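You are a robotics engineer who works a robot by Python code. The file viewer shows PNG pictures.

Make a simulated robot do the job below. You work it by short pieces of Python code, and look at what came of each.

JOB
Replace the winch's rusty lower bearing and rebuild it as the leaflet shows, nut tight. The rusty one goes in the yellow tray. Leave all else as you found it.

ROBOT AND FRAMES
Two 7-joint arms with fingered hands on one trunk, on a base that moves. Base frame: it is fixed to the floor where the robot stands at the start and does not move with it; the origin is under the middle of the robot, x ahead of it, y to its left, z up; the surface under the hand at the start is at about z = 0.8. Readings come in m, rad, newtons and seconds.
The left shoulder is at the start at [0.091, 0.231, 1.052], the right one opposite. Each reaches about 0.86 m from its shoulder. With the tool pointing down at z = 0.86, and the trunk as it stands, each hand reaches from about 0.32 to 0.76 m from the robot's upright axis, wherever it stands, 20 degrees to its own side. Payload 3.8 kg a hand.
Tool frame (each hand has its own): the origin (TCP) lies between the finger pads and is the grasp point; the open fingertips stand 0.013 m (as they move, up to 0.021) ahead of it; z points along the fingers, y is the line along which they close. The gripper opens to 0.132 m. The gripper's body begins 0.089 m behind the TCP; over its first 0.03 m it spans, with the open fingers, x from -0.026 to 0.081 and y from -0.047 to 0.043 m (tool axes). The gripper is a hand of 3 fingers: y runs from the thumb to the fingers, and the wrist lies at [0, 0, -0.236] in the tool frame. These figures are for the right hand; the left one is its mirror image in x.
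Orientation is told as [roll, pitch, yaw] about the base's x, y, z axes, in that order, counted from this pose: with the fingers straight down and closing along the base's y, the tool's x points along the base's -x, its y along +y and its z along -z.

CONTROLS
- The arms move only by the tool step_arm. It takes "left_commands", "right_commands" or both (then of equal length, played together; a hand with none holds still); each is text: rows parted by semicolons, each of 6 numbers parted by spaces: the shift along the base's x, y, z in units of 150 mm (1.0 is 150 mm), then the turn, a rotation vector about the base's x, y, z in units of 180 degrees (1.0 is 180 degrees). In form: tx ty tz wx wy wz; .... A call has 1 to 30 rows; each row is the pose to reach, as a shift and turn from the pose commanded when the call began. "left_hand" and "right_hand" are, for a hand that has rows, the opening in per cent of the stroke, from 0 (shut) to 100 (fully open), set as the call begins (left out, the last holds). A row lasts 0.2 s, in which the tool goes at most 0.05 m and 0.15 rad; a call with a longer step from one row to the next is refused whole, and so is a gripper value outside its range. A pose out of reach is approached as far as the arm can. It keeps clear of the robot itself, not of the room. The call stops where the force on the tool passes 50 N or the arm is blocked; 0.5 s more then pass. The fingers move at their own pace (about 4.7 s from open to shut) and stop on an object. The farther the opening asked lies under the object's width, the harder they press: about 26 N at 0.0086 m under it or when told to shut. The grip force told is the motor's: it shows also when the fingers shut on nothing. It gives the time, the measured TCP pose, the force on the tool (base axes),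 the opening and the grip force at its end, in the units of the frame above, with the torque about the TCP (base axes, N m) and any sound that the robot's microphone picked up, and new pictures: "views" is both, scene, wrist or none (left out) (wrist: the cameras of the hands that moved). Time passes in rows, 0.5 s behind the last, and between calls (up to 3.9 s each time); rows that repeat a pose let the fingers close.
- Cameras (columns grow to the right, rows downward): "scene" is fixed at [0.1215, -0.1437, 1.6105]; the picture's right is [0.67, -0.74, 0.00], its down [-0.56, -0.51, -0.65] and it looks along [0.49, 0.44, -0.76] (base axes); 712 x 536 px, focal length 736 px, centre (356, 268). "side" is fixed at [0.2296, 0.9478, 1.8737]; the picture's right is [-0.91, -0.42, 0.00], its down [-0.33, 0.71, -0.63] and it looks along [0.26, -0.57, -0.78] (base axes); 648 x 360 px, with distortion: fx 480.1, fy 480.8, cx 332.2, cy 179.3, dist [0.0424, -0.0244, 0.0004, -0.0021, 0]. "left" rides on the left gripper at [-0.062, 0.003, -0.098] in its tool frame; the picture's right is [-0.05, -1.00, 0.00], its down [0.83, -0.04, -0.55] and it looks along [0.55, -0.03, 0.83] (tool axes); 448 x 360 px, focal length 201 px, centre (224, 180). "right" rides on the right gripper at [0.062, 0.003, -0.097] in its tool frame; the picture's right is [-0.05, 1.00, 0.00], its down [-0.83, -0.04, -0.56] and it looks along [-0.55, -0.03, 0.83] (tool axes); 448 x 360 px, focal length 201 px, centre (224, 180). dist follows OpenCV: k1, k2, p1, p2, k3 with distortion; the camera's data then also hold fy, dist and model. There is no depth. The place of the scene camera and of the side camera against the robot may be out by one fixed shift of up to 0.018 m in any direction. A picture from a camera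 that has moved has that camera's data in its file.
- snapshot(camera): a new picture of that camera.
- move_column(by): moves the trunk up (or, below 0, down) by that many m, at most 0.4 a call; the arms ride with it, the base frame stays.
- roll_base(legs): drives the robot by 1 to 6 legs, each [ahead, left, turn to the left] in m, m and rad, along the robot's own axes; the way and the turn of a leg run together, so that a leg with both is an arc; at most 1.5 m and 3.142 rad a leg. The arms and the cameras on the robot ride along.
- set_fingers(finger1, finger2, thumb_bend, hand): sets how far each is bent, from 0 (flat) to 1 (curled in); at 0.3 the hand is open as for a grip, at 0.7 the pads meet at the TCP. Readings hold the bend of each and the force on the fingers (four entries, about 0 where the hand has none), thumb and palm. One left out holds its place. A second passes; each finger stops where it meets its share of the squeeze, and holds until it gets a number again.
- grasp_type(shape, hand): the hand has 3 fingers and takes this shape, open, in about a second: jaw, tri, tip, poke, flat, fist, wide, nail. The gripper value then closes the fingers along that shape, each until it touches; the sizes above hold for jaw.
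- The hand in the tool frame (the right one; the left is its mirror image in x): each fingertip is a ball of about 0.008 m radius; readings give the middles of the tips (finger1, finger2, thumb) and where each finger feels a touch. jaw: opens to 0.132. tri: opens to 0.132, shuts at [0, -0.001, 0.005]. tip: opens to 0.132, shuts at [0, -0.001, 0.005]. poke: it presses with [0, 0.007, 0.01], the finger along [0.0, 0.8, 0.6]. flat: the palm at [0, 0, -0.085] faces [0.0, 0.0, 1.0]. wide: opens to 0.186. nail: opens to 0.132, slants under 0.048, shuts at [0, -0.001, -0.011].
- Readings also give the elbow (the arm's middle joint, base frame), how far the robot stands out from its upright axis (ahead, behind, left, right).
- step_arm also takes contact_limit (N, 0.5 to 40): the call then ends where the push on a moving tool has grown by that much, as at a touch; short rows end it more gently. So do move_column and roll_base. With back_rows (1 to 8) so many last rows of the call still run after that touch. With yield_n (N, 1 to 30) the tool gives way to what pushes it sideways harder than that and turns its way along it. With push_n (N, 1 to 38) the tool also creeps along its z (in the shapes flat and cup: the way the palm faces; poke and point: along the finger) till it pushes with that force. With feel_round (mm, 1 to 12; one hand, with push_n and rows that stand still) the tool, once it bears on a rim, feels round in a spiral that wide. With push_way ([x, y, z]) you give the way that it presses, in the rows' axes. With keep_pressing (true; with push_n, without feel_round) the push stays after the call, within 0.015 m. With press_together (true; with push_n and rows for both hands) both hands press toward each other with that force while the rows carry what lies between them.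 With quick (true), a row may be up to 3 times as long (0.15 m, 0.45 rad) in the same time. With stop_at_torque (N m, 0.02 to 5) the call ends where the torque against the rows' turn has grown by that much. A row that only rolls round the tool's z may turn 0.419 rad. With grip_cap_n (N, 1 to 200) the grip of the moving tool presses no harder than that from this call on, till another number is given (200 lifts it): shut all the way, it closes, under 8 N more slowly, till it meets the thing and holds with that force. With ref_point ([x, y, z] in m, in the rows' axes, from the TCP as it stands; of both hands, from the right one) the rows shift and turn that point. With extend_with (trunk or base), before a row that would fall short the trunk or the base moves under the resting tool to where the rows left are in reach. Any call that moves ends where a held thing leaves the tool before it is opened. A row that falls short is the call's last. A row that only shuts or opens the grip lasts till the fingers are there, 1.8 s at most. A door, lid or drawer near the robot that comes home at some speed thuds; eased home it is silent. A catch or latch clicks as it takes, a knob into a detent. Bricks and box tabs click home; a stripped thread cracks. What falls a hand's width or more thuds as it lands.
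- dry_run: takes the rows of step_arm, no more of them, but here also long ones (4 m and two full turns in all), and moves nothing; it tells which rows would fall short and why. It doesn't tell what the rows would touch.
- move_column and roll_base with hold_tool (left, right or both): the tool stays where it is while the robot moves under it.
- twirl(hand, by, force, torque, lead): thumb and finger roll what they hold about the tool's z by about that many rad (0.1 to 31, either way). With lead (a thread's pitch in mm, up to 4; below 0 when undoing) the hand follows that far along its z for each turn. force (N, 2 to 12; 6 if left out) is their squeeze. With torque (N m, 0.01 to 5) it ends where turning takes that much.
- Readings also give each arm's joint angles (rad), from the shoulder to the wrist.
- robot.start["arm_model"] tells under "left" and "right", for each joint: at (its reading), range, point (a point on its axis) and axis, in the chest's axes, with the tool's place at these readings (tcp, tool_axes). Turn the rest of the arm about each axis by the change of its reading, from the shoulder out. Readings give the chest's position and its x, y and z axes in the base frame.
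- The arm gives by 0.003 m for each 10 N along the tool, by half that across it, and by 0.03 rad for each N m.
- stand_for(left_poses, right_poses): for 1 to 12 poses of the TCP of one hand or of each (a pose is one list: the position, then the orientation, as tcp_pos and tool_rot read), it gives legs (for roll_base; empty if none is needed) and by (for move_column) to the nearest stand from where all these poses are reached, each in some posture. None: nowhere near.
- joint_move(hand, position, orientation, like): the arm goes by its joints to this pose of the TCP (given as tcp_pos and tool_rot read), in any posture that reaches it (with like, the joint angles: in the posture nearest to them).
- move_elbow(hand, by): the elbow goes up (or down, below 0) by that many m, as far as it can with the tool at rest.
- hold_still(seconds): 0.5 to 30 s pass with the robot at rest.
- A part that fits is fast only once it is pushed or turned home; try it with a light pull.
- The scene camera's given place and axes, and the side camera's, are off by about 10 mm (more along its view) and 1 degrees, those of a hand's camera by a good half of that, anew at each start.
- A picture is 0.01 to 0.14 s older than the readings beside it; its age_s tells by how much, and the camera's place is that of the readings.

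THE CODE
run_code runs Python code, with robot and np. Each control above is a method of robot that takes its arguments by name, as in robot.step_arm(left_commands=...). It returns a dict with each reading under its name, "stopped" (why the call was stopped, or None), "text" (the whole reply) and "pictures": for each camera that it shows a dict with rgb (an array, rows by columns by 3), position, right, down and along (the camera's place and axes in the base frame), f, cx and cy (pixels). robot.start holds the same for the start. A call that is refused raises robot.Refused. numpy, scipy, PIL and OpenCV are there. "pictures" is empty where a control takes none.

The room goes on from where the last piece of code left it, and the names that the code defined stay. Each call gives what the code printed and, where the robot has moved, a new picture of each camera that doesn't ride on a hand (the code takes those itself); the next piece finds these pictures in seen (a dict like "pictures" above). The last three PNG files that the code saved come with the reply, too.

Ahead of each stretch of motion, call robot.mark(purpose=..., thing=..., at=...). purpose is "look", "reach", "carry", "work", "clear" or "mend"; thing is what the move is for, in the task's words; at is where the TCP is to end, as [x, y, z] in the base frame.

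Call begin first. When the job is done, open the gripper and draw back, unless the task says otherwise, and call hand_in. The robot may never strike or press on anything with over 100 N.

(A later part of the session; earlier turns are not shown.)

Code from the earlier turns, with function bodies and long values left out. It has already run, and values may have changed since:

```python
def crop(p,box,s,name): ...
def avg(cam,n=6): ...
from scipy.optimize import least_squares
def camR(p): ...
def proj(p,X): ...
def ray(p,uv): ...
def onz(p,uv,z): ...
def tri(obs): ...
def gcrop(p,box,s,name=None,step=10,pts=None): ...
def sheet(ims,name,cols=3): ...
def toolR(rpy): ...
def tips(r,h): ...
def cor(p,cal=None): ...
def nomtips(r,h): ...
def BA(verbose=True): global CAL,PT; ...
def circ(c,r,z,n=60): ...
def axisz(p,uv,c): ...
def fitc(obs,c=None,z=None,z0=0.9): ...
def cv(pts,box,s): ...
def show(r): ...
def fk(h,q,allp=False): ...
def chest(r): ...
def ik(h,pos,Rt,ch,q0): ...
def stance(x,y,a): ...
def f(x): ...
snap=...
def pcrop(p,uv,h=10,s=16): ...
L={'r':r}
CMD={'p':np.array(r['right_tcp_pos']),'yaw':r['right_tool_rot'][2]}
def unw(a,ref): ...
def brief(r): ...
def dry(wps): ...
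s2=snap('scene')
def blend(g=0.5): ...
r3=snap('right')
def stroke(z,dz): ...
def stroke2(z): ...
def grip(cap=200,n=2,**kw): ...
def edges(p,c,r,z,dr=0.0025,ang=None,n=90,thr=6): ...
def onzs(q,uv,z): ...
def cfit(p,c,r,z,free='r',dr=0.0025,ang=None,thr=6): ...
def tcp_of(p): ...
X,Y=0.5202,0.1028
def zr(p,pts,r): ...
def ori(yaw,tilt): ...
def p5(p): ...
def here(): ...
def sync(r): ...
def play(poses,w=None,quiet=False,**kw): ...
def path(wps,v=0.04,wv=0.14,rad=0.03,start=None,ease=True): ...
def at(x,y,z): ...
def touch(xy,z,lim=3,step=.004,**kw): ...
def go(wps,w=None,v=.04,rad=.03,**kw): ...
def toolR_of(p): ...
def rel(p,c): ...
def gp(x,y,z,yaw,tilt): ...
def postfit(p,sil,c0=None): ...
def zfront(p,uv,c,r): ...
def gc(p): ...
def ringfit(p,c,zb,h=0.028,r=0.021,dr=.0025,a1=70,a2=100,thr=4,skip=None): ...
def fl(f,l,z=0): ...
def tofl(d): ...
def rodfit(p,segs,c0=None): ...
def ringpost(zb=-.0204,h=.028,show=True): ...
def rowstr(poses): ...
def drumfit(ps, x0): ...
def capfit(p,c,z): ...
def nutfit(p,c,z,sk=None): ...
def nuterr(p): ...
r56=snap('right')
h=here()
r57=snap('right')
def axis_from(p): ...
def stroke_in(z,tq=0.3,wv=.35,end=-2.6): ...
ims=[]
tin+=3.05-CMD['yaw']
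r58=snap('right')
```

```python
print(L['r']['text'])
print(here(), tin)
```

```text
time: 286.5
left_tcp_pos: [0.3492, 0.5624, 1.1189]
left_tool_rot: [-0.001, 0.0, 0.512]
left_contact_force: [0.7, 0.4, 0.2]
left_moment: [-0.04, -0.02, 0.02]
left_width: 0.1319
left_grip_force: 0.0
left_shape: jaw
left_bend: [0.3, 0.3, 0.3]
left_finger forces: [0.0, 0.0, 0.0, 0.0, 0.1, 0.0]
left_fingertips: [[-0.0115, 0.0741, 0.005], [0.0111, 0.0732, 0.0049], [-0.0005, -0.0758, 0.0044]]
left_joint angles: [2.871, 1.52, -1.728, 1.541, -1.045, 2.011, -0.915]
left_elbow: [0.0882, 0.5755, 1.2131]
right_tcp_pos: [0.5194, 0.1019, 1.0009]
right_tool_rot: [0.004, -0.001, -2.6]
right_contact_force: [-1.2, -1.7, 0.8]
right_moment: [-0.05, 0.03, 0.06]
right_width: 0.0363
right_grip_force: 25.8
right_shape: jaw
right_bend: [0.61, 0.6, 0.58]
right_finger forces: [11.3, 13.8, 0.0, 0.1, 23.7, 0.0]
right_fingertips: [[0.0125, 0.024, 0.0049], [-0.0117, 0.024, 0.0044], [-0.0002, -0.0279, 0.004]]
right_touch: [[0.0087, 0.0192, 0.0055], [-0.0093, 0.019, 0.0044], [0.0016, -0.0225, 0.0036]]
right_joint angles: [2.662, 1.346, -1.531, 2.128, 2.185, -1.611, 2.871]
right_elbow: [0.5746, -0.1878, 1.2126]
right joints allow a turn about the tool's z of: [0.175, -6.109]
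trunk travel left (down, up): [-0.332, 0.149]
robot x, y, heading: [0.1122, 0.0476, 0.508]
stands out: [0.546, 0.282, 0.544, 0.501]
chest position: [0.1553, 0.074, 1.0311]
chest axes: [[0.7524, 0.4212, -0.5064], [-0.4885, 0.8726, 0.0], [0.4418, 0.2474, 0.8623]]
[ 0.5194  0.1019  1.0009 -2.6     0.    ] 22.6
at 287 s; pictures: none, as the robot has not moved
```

```python
robot.mark(purpose='work',thing='winch nut',at=[X,Y,1.001])
r=stroke_in(1.001,tq=0.55,wv=.2)
print(r['text'])
p=snap('right'); L['post']=p
from PIL import Image
ims=[Image.fromarray(q['rgb']).resize((896,720),Image.LANCZOS) for q in (L['pre'],p)]
W=Image.new('RGB',(1792,720)); W.paste(ims[0],(0,0)); W.paste(ims[1],(896,0)); W.save('tight.png')
```

```text
opened 0.0522 [0.5203, 0.1025, 1.0004] 287.7
[0.5192, 0.1036, 1.0023] [ 0.5203  0.1015  0.98    0.046   0.2025 30.    ] [0.5195 0.1022 0.9968] err [ 0.0009 -0.0007]
grip [0.5201, 0.1038, 1.0001] [0.1, -0.2, 0.0] [11.5, 13.1, 0.0, 0.1, 24.6, 0.1]
t 298.3 stop: stopped in row 21 (right hand): the torque grew by the amount asked; the commanded pose is now the measured one | tcp [0.517, 0.105, 0.9992] [0.003, 0.005, -0.824] cmd [ 0.517   0.105   0.9992 -0.824   0.    ] 
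   F [-4.0, 4.3, 0.3] M [0.05, -0.05, -0.23] w 0.0359 g 26.1 ff [11.4, 16.2, 0.0, 0.0, 26.6, 0.0] 
   tips [[0.0123, 0.0229, 0.0033], [-0.0119, 0.0262, 0.0048], [-0.0004, -0.0268, 0.004]] q [2.51, 1.335, -1.342, 2.136, 2.154, -1.672, 1.152]
   > right_touch: [[0.0086, 0.0196, 0.0032], [-0.0099, 0.0206, 0.0046], [-0.001, -0.0202, 0.0031]]
   > right joints allow a turn about the tool's z of: [1.92, -4.363]
   > stopped in row 21 (right hand): the torque grew by the amount asked; the commanded pose is now the measured one
time: 298.3
left_tcp_pos: [0.3493, 0.563, 1.1177]
left_tool_rot: [-0.002, 0.0, 0.512]
left_contact_force: [-0.6, 0.1, -0.9]
left_moment: [-0.01, 0.0, 0.01]
left_width: 0.1319
left_grip_force: 0.1
left_shape: jaw
left_bend: [0.3, 0.3, 0.3]
left_finger forces: [0.0, 0.0, 0.1, 0.1, 0.0, 0.1]
left_fingertips: [[-0.0115, 0.0741, 0.005], [0.0111, 0.0732, 0.0049], [-0.0005, -0.0758, 0.0044]]
left_joint angles: [2.871, 1.52, -1.728, 1.539, -1.045, 2.011, -0.915]
left_elbow: [0.0888, 0.575, 1.2138]
right_tcp_pos: [0.517, 0.105, 0.9992]
right_tool_rot: [0.003, 0.005, -0.824]
right_contact_force: [-4.0, 4.3, 0.3]
right_moment: [0.05, -0.05, -0.23]
right_width: 0.0359
right_grip_force: 26.1
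right_shape: jaw
right_bend: [0.61, 0.59, 0.58]
right_finger forces: [11.4, 16.2, 0.0, 0.0, 26.6, 0.0]
right_fingertips: [[0.0123, 0.0229, 0.0033], [-0.0119, 0.0262, 0.0048], [-0.0004, -0.0268, 0.004]]
right_touch: [[0.0086, 0.0196, 0.0032], [-0.0099, 0.0206, 0.0046], [-0.001, -0.0202, 0.0031]]
right_joint angles: [2.51, 1.335, -1.342, 2.136, 2.154, -1.672, 1.152]
right_elbow: [0.5903, -0.185, 1.1886]
right joints allow a turn about the tool's z of: [1.92, -4.363]
trunk travel left (down, up): [-0.332, 0.15]
robot x, y, heading: [0.1122, 0.0477, 0.509]
stands out: [0.546, 0.282, 0.545, 0.499]
chest position: [0.1546, 0.0751, 1.032]
chest axes: [[0.7523, 0.421, -0.5067], [-0.4886, 0.8725, -0.0005], [0.4418, 0.248, 0.8621]]
stopped in row 21 (right hand): the torque grew by the amount asked; the commanded pose is now the measured one
at 298 s; pictures: scene, side, tight.png
```

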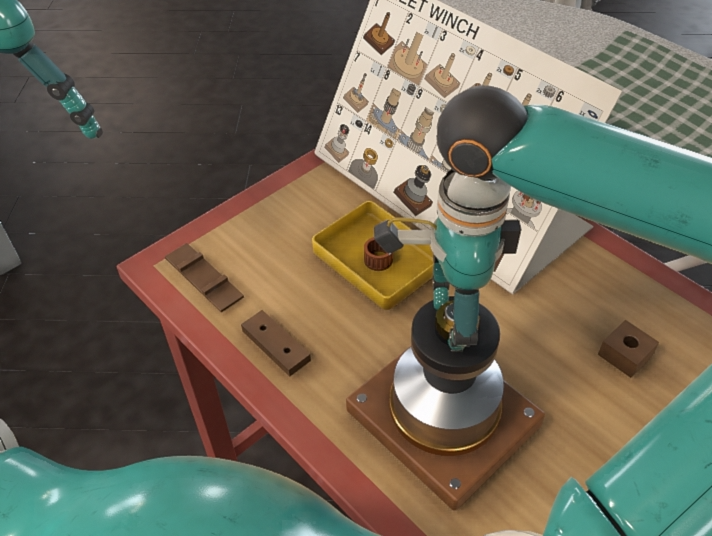

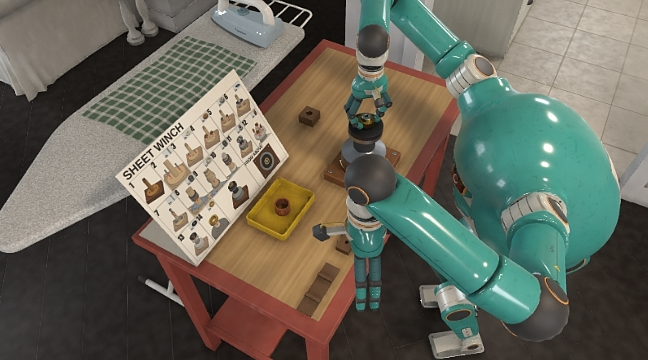

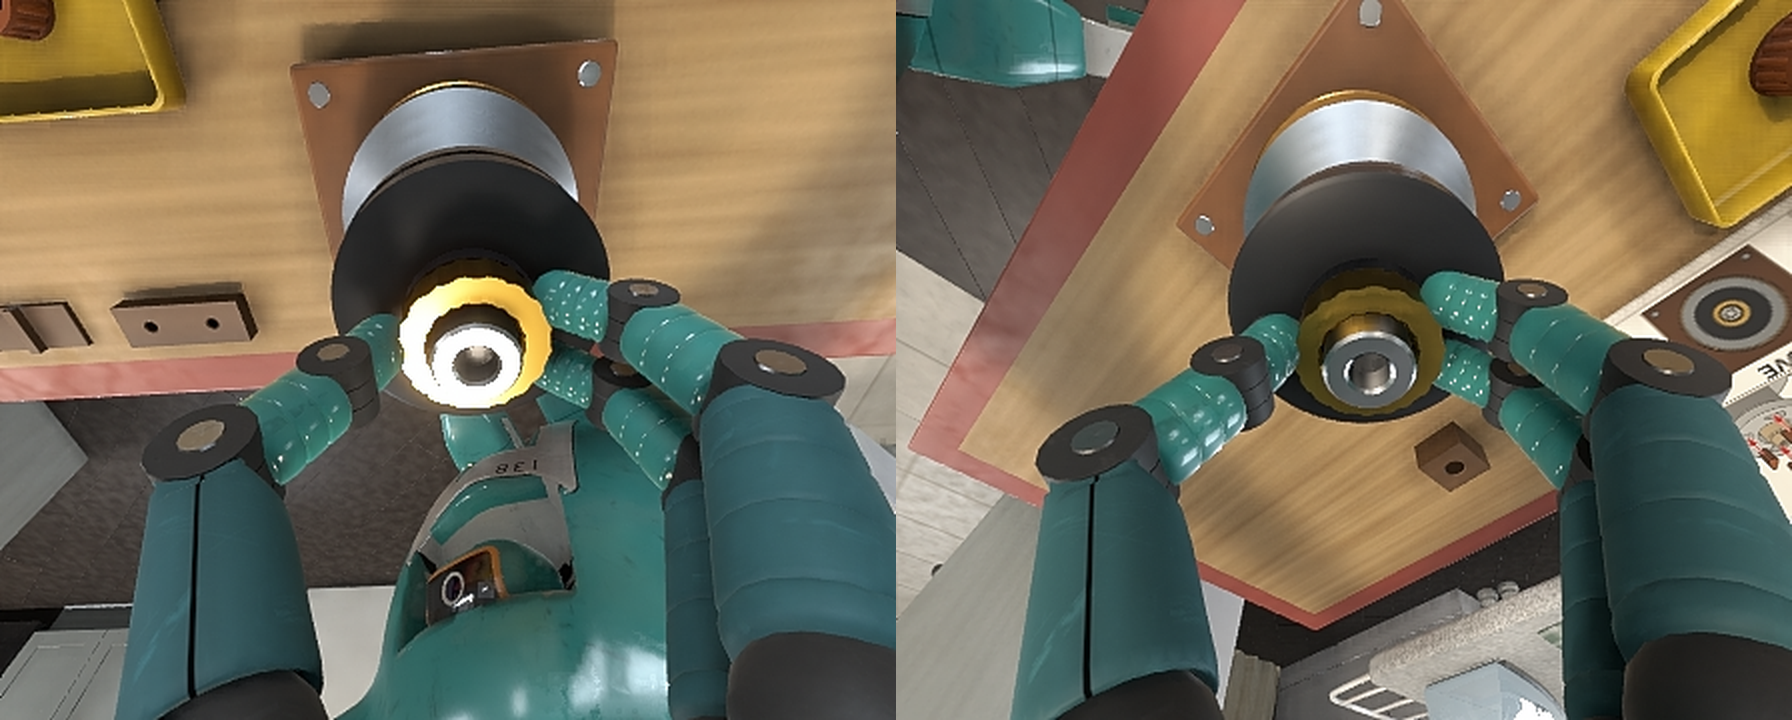

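```python
def zc(q,box=(180,115,300,225),s=7,g=1.0):
    a=(255*(q['rgb']/255.)**g).astype('uint8')
    return Image.fromarray(a).crop(box).resize(((box[2]-box[0])*s,(box[3]-box[1])*s),Image.BICUBIC)
ims=[zc(L['pre'],s=5,g=.8),zc(L['post'],s=5,g=.6),zc(r3,s=5,g=.6)]
W=Image.new('RGB',(1800,550))
for i,m in enumerate(ims): W.paste(m,(600*i,0))
W.save('cmp.png')
for n,q in (('pre',L['pre']),('post',L['post']),('r3',r3)):
    try:
        print(n, tcp_of(q), axis_from(q), nutfit(q,(X,Y),0.986))
    except Exception as e: print(n,e)
```

```text
pre [0.5195 0.1041 0.9996] [ 0.52    0.1019  0.98    0.046   0.2141 33.    ] [ 0.5205  0.1034  0.986   0.2761 30.    ]
post [0.5177 0.1037 0.9978] [ 0.5198  0.1043  0.98    0.046   0.1475 35.    ] [ 0.5201  0.1039  0.988   0.2346 75.    ]
r3 [0.5199 0.1021 1.0004] [ 0.5204  0.1013  0.98    0.046   0.1678 33.    ] [ 0.5196  0.1028  0.985   0.2196 30.    ]
at 298 s; pictures: cmp.png
```

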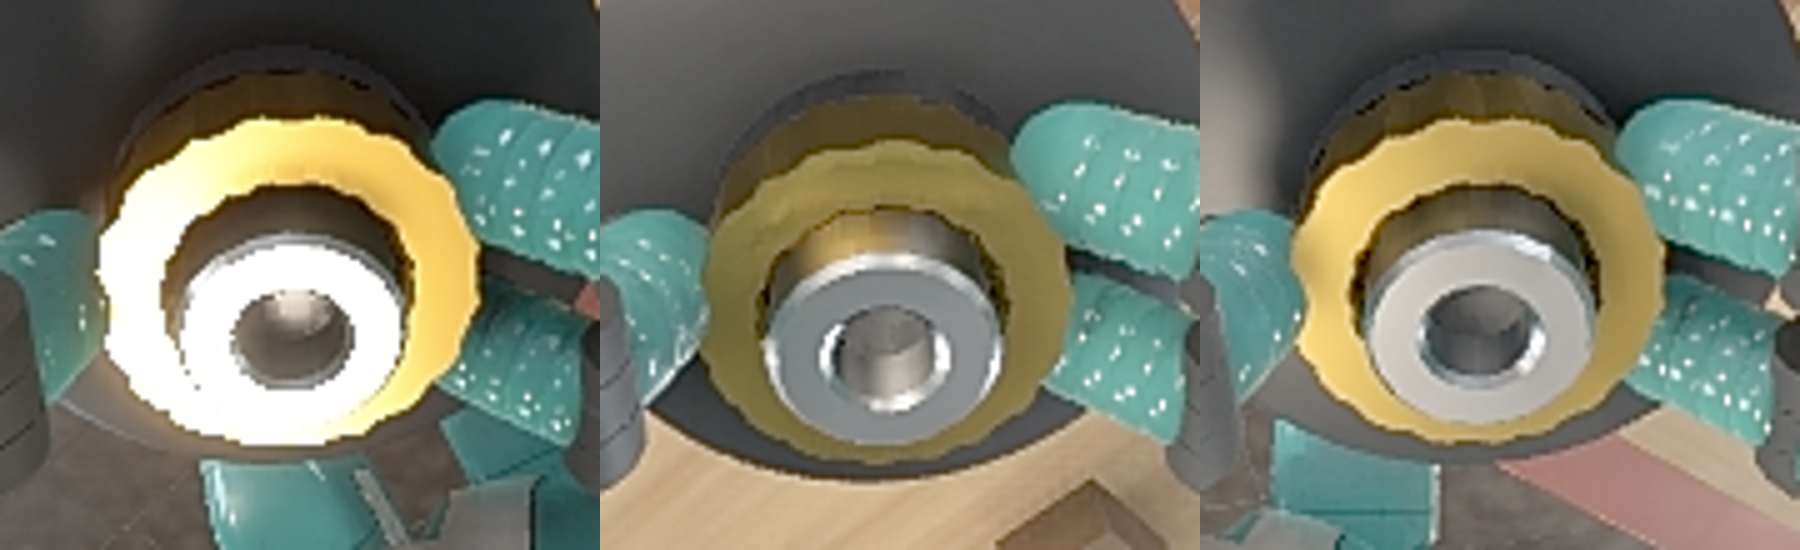

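```python
L['pre2']=L['post']
h0=here(); ps=[]
for i in range(1,21):
    h=h0.copy(); h[3]=h0[3]-0.04*i
    f=min(1,i/6); h[:2]=h0[:2]+f*np.array([0.0012,-0.0006])
    ps.append(h)
r=play(ps,stop_at_torque=0.85)
p=snap('right'); L['post2']=p
ims=[zc(L['pre2'],s=7,g=.6),zc(p,s=7,g=.6)]
W=Image.new('RGB',(1680,770))
for i,m in enumerate(ims): W.paste(m,(840*i,0))
W.save('cmp.png')
print([l for l in r['text'].split('\n') if 'sound' in l or 'hear' in l])
```

```text
t 305.3 stop: None | tcp [0.5178, 0.1081, 0.9997] [-0.001, 0.008, -1.597] cmd [ 0.5182  0.1044  0.9992 -1.624   0.    ] 
   F [-1.3, 12.5, 0.7] M [0.04, -0.02, 0.65] w 0.0351 g 25.7 ff [17.3, 15.3, 0.0, 0.0, 26.3, 0.1] 
   tips [[0.0117, 0.0212, 0.0039], [-0.012, 0.027, 0.0054], [-0.0003, -0.0257, 0.0031]] q [2.592, 1.339, -1.447, 2.129, 2.166, -1.627, 1.892]
   > right_touch: [[0.008, 0.0167, 0.0045], [-0.0104, 0.022, 0.0065], [-0.0001, -0.0217, 0.0024]]
   > right joints allow a turn about the tool's z of: [1.222, -5.061]
[]
at 305 s; pictures: scene, side, cmp.png
```

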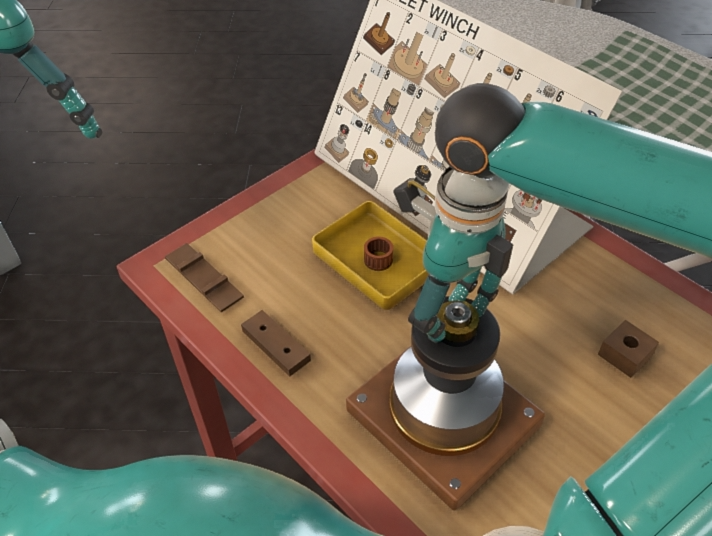

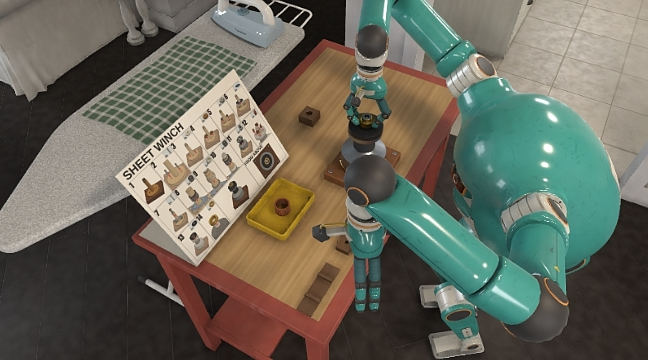

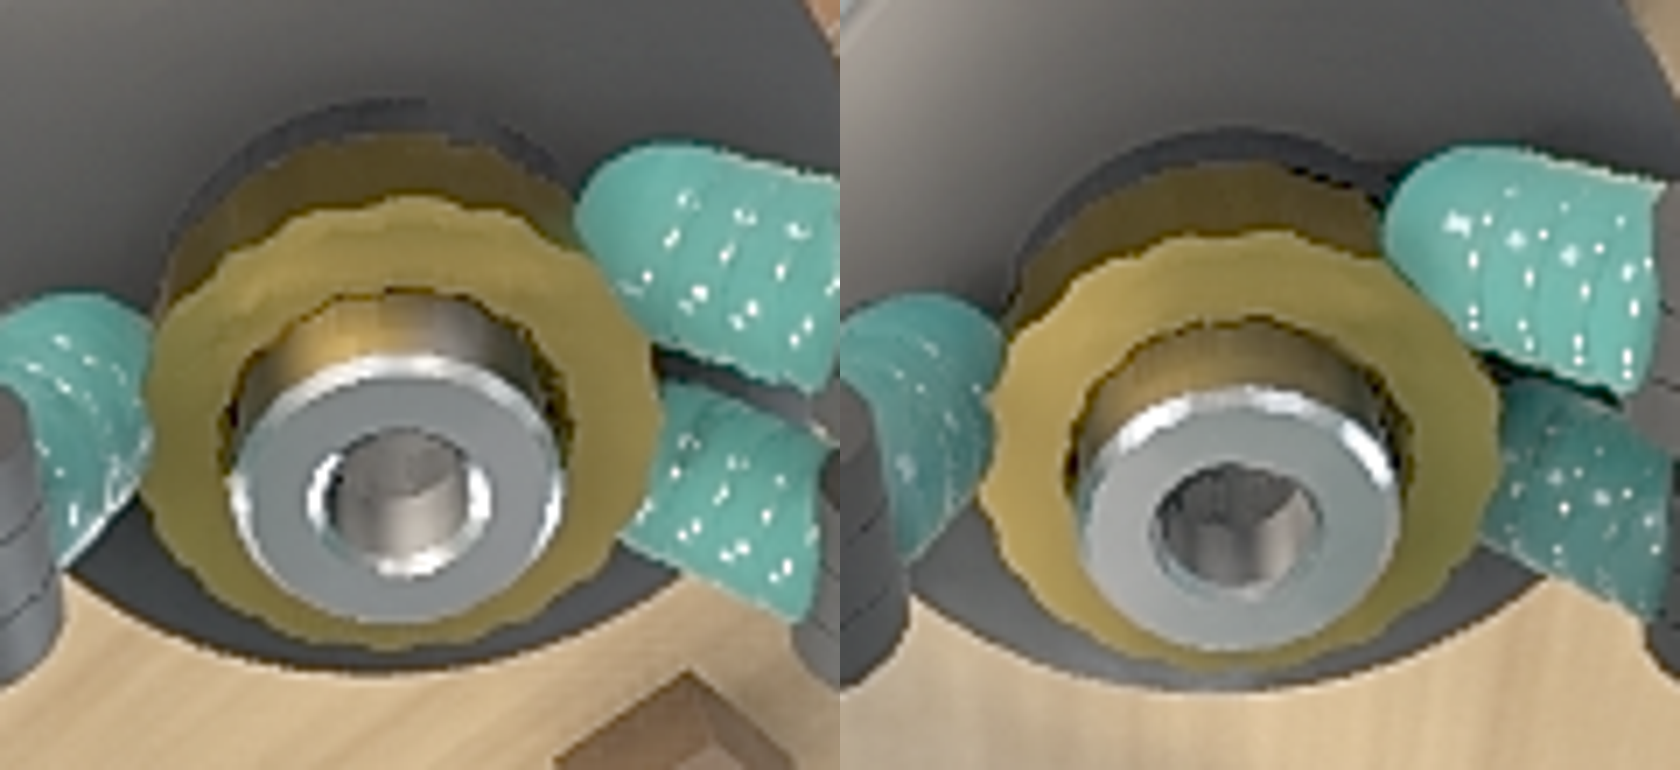

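```python
from scipy.ndimage import map_coordinates, gaussian_filter
def unwrap(q,c,z,r0=.012,r1=.026):
    qq=cor(q); th=np.radians(np.arange(0,360,.25)); rs=np.linspace(r1,r0,140)
    P=np.stack([c[0]+rs[:,None]*np.cos(th),c[1]+rs[:,None]*np.sin(th),np.full((len(rs),len(th)),z)],-1)-np.array(qq['position'])
    d=P@np.array(qq['along']); u=qq['cx']+qq['f']*(P@np.array(qq['right']))/d; v=qq['cy']+qq['f']*(P@np.array(qq['down']))/d
    return np.stack([map_coordinates(q['rgb'][...,k].astype(float),[v-.5,u-.5],order=3) for k in range(3)],-1).clip(0,255)
rows=[]
for n,q in (('r3',r3),('pre',L['pre']),('post',L['post']),('post2',L['post2'])):
    d=cfit(q,(X,Y),.012,1.010,'n',dr=.002); print(n,d)
    rows.append(255*(unwrap(q,d[:2],1.000)/255)**.7)
Image.fromarray(np.vstack(rows).astype('uint8')).save('unw.png')
```

```text
r3 [ 0.5215  0.1018  1.01    0.012   0.1593 40.    ]
pre [ 0.519   0.1016  1.01    0.012   0.0933 61.    ]
post [ 0.5203  0.1035  1.01    0.012   0.1351 73.    ]
post2 [ 0.5211  0.1036  1.01    0.012   0.2452 46.    ]
at 305 s; pictures: unw.png
```

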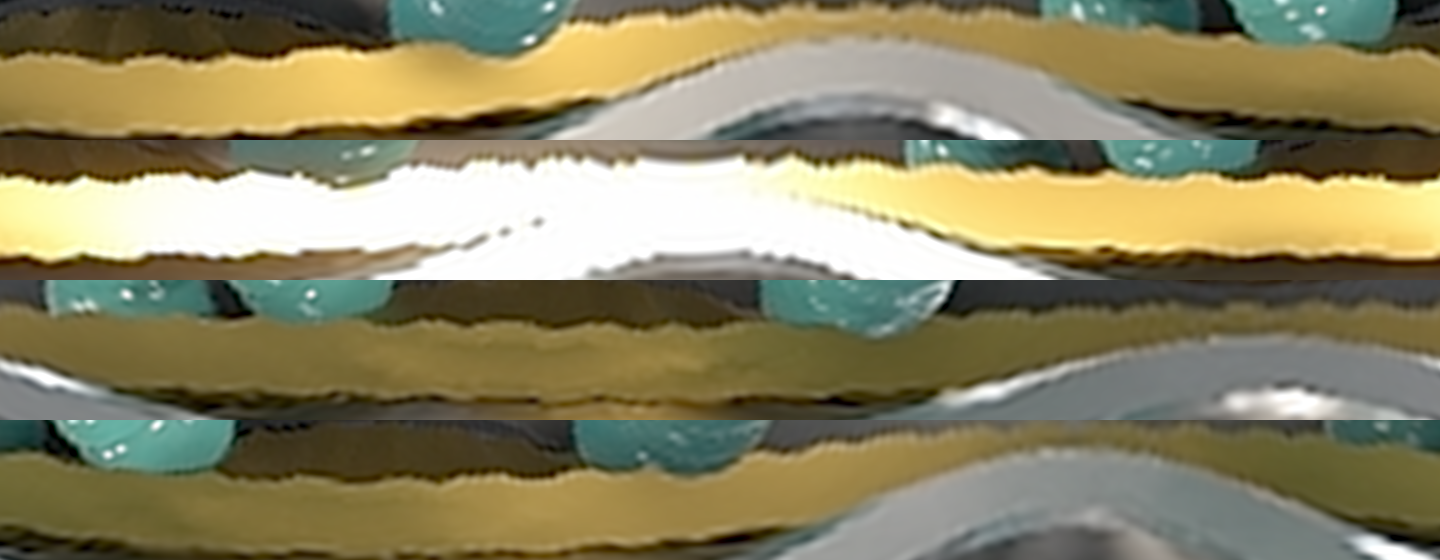

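```python
from scipy.ndimage import gaussian_filter1d
rows=[]
for n,q,yaw in (('r3',r3,-2.6),('pre',L['pre'],3.05),('post',L['post'],-.824),('post2',L['post2'],-1.597)):
    sk=[(-55,50),(125,180),(-180,-125)]
    d=cfit(q,(X,Y),.022,1.000,'n',dr=.0025,ang=sk,thr=4)
    d=cfit(q,d[:2],.022,1.000,'z',dr=.0015,ang=sk,thr=4)
    s=cfit(q,(X,Y),.012,1.010,'n',dr=.002)
    U=unwrap(q,d[:2],d[2],.018,.025)
    rs=np.linspace(.025,.018,140); th=np.radians(np.arange(0,360,.25))
    g=gaussian_filter(U[...,0]+U[...,1],(2,3),order=(1,0)); k=g[25:100].argmax(0)+25; rr=rs[k]*1000
    rel=(th-(yaw+np.pi)+np.pi)%(2*np.pi)-np.pi
    m=(np.abs(rel)<np.radians(48))|(np.abs(rel)>np.radians(130))
    best=[]
    for N in range(8,24):
        A=np.stack([np.ones_like(th),np.cos(th),np.sin(th),np.cos(2*th),np.sin(2*th),np.cos(N*th),np.sin(N*th)],1)[m]
        c=np.linalg.lstsq(A,rr[m],rcond=None)[0]; best.append((round(np.hypot(c[-2],c[-1]),3),N,round(np.degrees(np.arctan2(c[-1],c[-2]))/N,1)))
    print(n,d,s,sorted(best)[::-1][:3])
    rows.append(255*(U/255)**.7)
Image.fromarray(np.vstack(rows).astype('uint8')).save('unw.png')
```

```text
r3 [ 0.5198  0.104   1.0002  0.022   0.2219 25.    ] [ 0.5215  0.1018  1.01    0.012   0.1593 40.    ] [(np.float64(0.73), 8, np.float64(10.1)), (np.float64(0.458), 11, np.float64(-6.2)), (np.float64(0.443), 9, np.float64(-12.8))]
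pre [ 0.5204  0.1016  1.0036  0.022   0.2323 42.    ] [ 0.519   0.1016  1.01    0.012   0.0933 61.    ] [(np.float64(0.233), 18, np.float64(0.6)), (np.float64(0.189), 20, np.float64(0.2)), (np.float64(0.109), 14, np.float64(11.4))]
post [ 0.52    0.104   1.0024  0.022   0.1328 40.    ] [ 0.5203  0.1035  1.01    0.012   0.1351 73.    ] [(np.float64(0.268), 18, np.float64(8.3)), (np.float64(0.23), 20, np.float64(3.0)), (np.float64(0.15), 16, np.float64(-5.7))]
post2 [ 0.5216  0.1008  0.9981  0.022   0.1675 29.    ] [ 0.5211  0.1036  1.01    0.012   0.2452 46.    ] [(np.float64(0.529), 17, np.float64(-7.3)), (np.float64(0.503), 8, np.float64(-3.1)), (np.float64(0.492), 13, np.float64(4.4))]
at 305 s; pictures: unw.png
```

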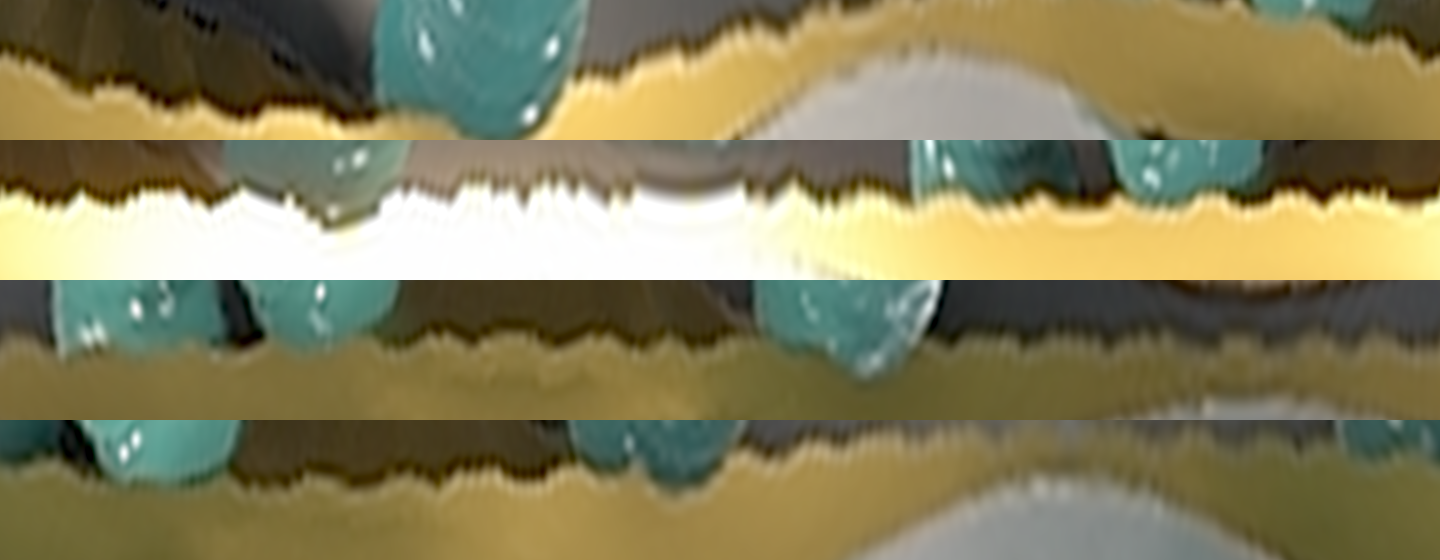

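```python
def lobes(q,yaw,c,z=1.0025):
    c=np.array(c,float); th=np.radians(np.arange(0,360,.25))
    rel=(th-(yaw+np.pi)+np.pi)%(2*np.pi)-np.pi
    m=((rel>np.radians(-28))&(rel<np.radians(50)))|(rel>np.radians(110))|(rel<np.radians(-135))
    for it,hw in enumerate((.003,.002,.0012,.001,.001)):
        U=unwrap(q,c,z,.022-hw,.022+hw); rs=np.linspace(.022+hw,.022-hw,140)
        g=gaussian_filter(U[...,0]+U[...,1]-U[...,2]*.7,(.00015/(2*hw/140),3),order=(1,0)); k=g[5:135].argmax(0)+5; rr=rs[k]*1000
        A=np.stack([np.ones_like(th),np.cos(th),np.sin(th),np.cos(2*th),np.sin(2*th),np.cos(18*th),np.sin(18*th)],1)[m]
        s=least_squares(lambda x:np.r_[A@x-rr[m],8*x[3:5]],[22,0,0,0,0,0,0],loss='soft_l1',f_scale=.2); x=s.x
        c+=x[1:3]/1000
    ph=[]
    for mm in (m&(np.abs(rel)<1.2),m&(np.abs(rel)>1.2)):
        A=np.stack([np.ones_like(th),np.cos(th),np.sin(th),np.cos(18*th),np.sin(18*th)],1)[mm]
        y=np.linalg.lstsq(A,rr[mm],rcond=None)[0]; ph.append((round(float(np.hypot(y[-2],y[-1])),2),round(float(np.degrees(np.arctan2(y[-1],y[-2]))/18%20),1)))
    return c,x,ph
rows=[]
for n,q,yaw in (('r3',r3,-2.6),('pre',L['pre'],3.05),('post',L['post'],-.824),('post2',L['post2'],-1.597)):
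    c,x,ph=lobes(q,yaw,(X,Y))
    print(n,c,x.round(2),'phase',np.degrees(np.arctan2(x[-1],x[-2]))/18%20,ph)
    rows.append(255*(unwrap(q,c,1.0025,.018,.025)/255)**.7)
Image.fromarray(np.vstack(rows).astype('uint8')).save('unw.png')
```

```text
r3 [0.5207 0.1012] [22.26 -0.   -0.   -0.02 -0.16  0.07 -0.27] phase 15.868637765301086 [(0.28, 16.2), (0.26, 15.5)]
pre [0.5196 0.1016] [22.46  0.   -0.   -0.12 -0.03  0.24  0.03] phase 0.37942106523129093 [(0.23, 0.9), (0.24, 0.0)]
post [0.52   0.1041] [21.89  0.    0.   -0.13 -0.02 -0.22  0.14] phase 8.160142168664974 [(0.25, 8.4), (0.25, 7.9)]
post2 [0.5212 0.1024] [22.09  0.   -0.   -0.12 -0.01  0.25 -0.08] phase 19.02771609819134 [(0.29, 18.8), (0.22, 19.1)]
at 305 s; pictures: unw.png
```

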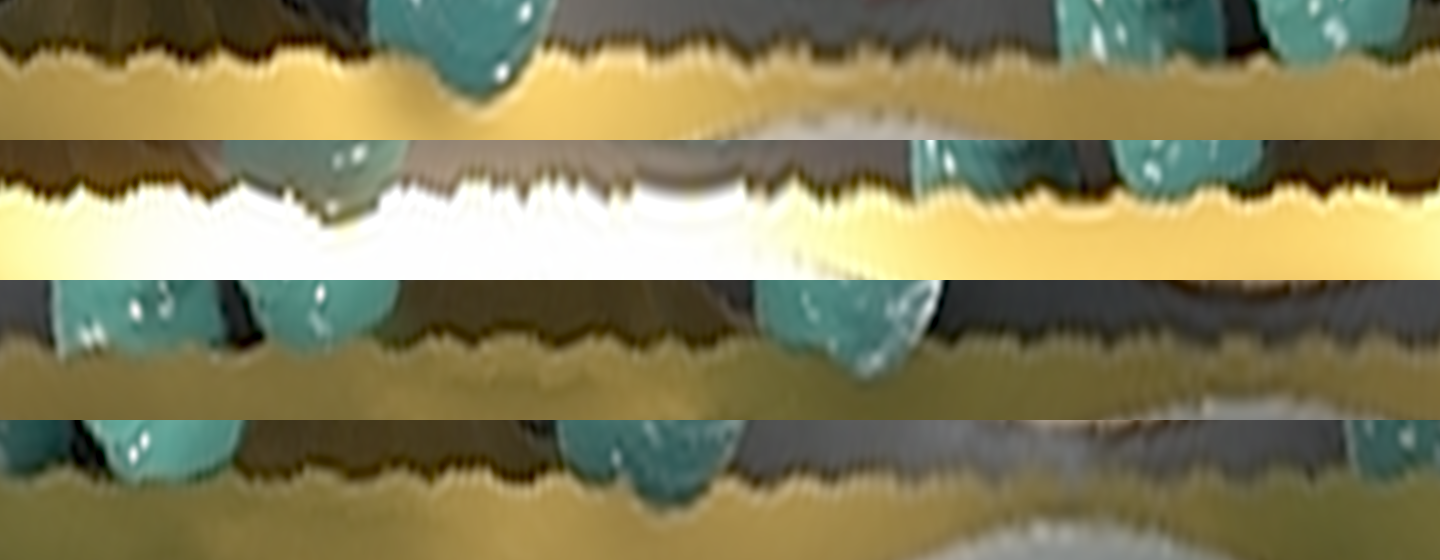

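```python
robot.mark(purpose='clear',thing='winch nut',at=[0.46,-0.04,1.12])
r=play([here()],w=0.062)
assert r['right_width']>0.052 and max(r['right_finger forces'])<1.5
fin_hand=snap('right')
c,x,ph=lobes(fin_hand,r['right_tool_rot'][2],(X,Y)); print(c,x.round(2),np.degrees(np.arctan2(x[-1],x[-2]))/18%20,ph)
r=go([at(X,Y,1.075),at(0.46,-0.04,1.12)],w=0.132)
fin=snap('scene')
box=(385,275,525,465)
ims=[Image.fromarray(q['rgb']).crop(box).resize((140*5,190*5),Image.BICUBIC) for q in (s2,fin)]
W=Image.new('RGB',(1400,950)); W.paste(ims[0],(0,0)); W.paste(ims[1],(700,0)); W.save('final.png')
```

```text
t 307.4 stop: None | tcp [0.5184, 0.1086, 1.0003] [0.0, 0.012, -1.585] cmd [ 0.5182  0.1044  0.9992 -1.624   0.    ] 
   F [-0.3, 0.5, -0.5] M [0.03, 0.02, 0.03] w 0.0609 g 0.0 ff [0.1, 0.0, 0.0, 0.1, 0.0, 0.1] 
   tips [[0.0118, 0.0392, 0.0051], [-0.0121, 0.0391, 0.0049], [0.0, -0.0388, 0.0041]] q [2.588, 1.333, -1.442, 2.128, 2.162, -1.625, 1.885]
   > right_mean force: [0.26, 0.11, 0.24]
   > right joints allow a turn about the tool's z of: [1.222, -5.061]
[0.5209 0.1033] [21.82 -0.    0.   -0.2  -0.02  0.22 -0.09] 18.79319134831913 [(0.3, 18.2), (0.18, 19.6)]
t 309.3 stop: None | tcp [0.4608, -0.0399, 1.1177] [0.001, 0.0, -1.619] cmd [ 0.46  -0.04   1.12  -1.624  0.   ] 
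   F [0.4, 0.1, 0.1] M [-0.01, 0.01, 0.02] w 0.1312 g 0.1 ff [0.1, 0.0, 0.0, 0.0, 0.1, 0.1] 
   tips [[0.0116, 0.074, 0.0044], [-0.0115, 0.0732, 0.0061], [0.0001, -0.0756, 0.0043]] q [2.964, 1.66, -1.353, 2.152, 2.569, -2.014, 1.922]
   > right joints allow a turn about the tool's z of: [0.0, 0.0]
at 309 s; pictures: scene, side, final.png
```

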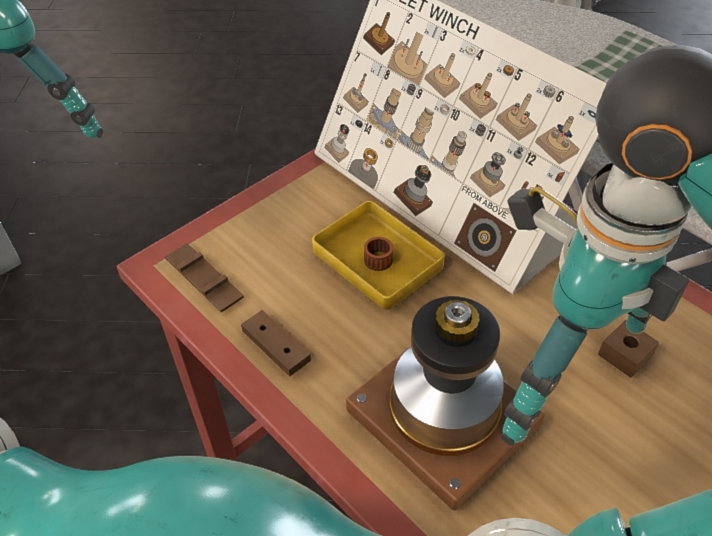

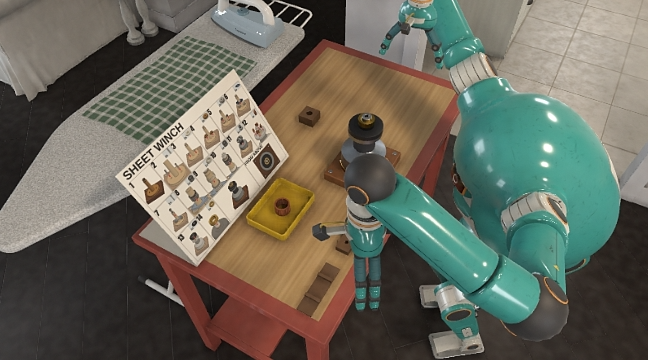

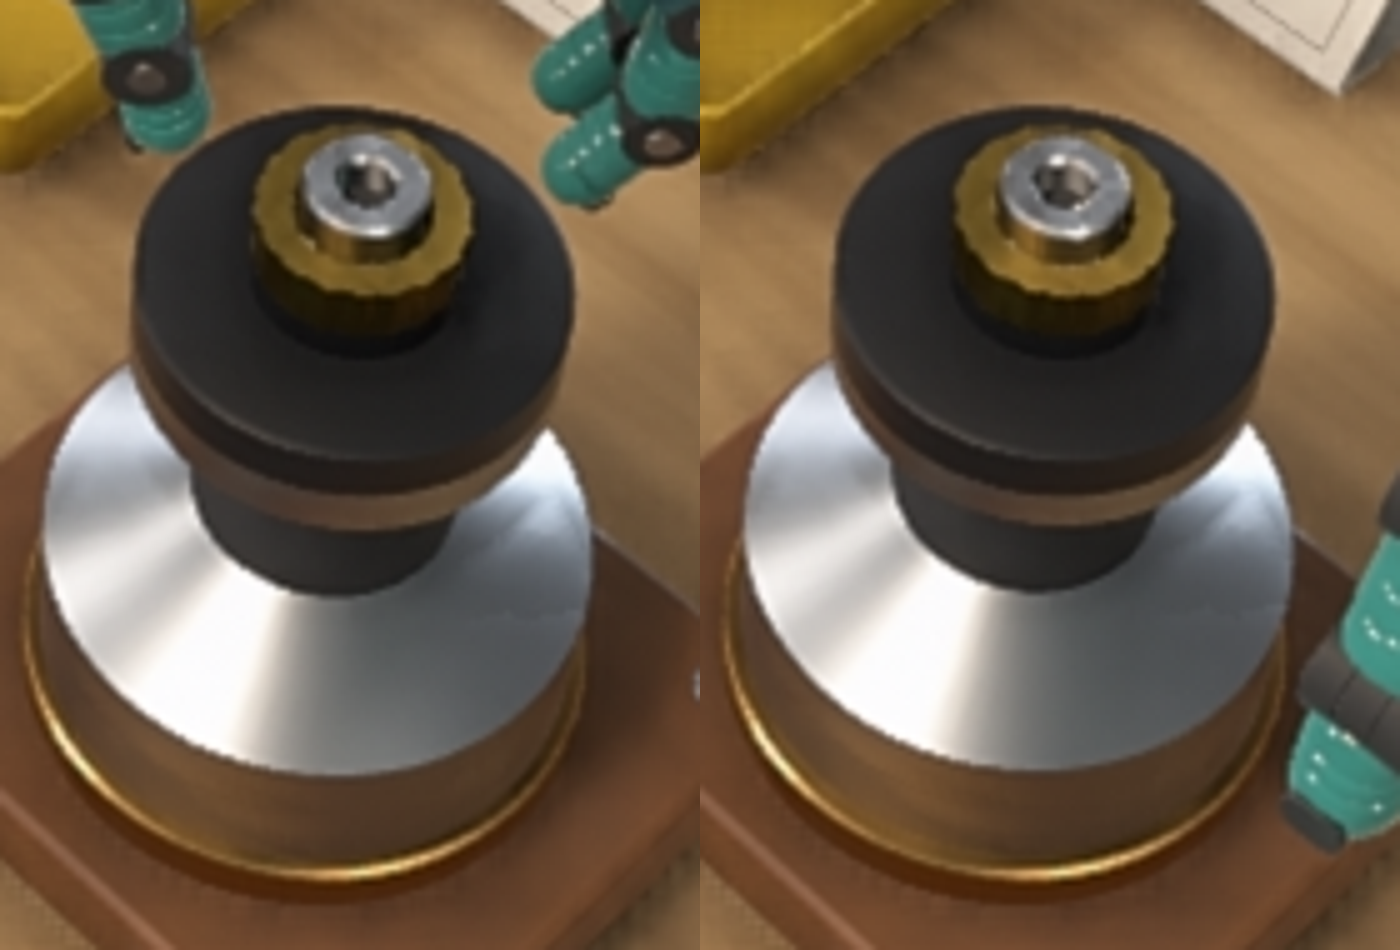

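```python
F=np.mean([snap('scene')['rgb'].astype(float) for _ in range(6)],0)
def shift(A,B,mask):
    a=gaussian_filter(A[...,0],.7); b=gaussian_filter(B[...,0],.7); v,u=np.nonzero(mask)
    s=least_squares(lambda x:map_coordinates(b,[v+x[1],u+x[0]],order=3)*x[2]+x[3]-a[v,u],[0,0,1,0],diff_step=None,loss='soft_l1',f_scale=4); return s.x.round(2)
vv,uu=np.mgrid[:536,:712]
rn=np.hypot((uu-457)/22.5,(vv-316.5)/17.5); rsn=np.hypot((uu-458)/15,(vv-314)/14)
for n,q in (('s2',s2),('start',robot.start['pictures']['scene'])):
    A=q['rgb'].astype(float)
    print(n,'nut',shift(A,F,(rn<1.12)&(rsn>1.1)),'spindle',shift(A,F,rsn<.9))
print('px per mm up',proj(fin,[X,Y,1.003])-proj(fin,[X,Y,1.002]))
W=Image.new('RGB',(1424,536)); W.paste(Image.fromarray(robot.start['pictures']['scene']['rgb']),(0,0)); W.paste(Image.fromarray(F.astype('uint8')),(712,0)); W.save('final.png')
W=Image.new('RGB',(1296,360)); W.paste(Image.fromarray(robot.start['pictures']['side']['rgb']),(0,0)); W.paste(Image.fromarray(snap('side')['rgb']),(648,0)); W.save('final2.png')
```

```text
s2 nut [0.08 0.31 0.89 3.36] spindle [-0.35  0.44  1.04 -9.96]
start nut [0.18 0.25 0.91 8.13] spindle [ -0.46   0.41   1.09 -10.17]
px per mm up [[ 0.0814 -0.5855]]
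at 309 s; pictures: final.png, final2.png
```

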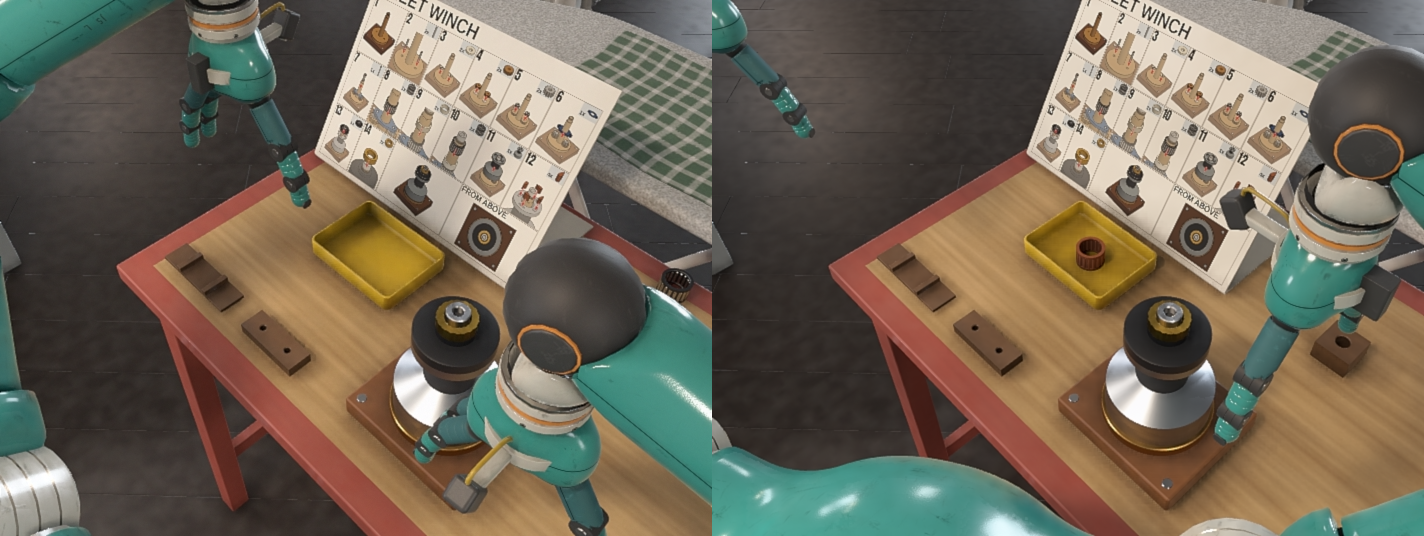

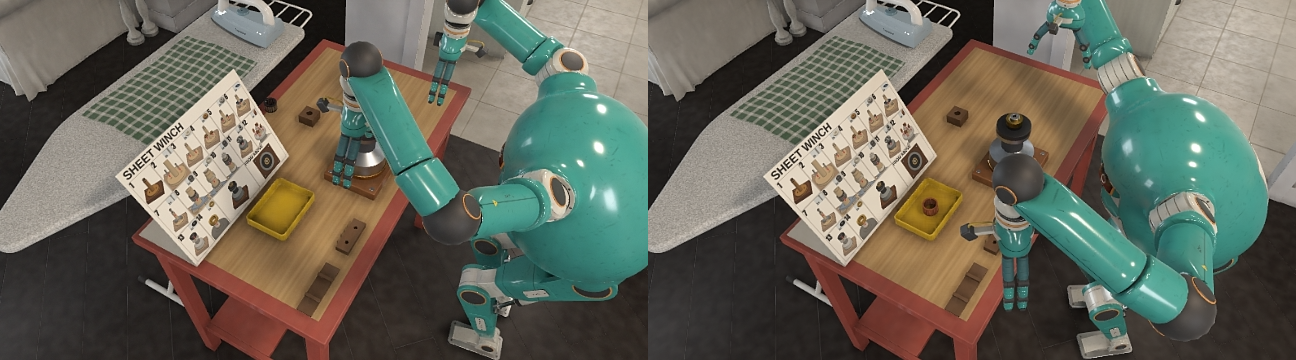

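Request:
hand_in()

```text
Handed in.
```

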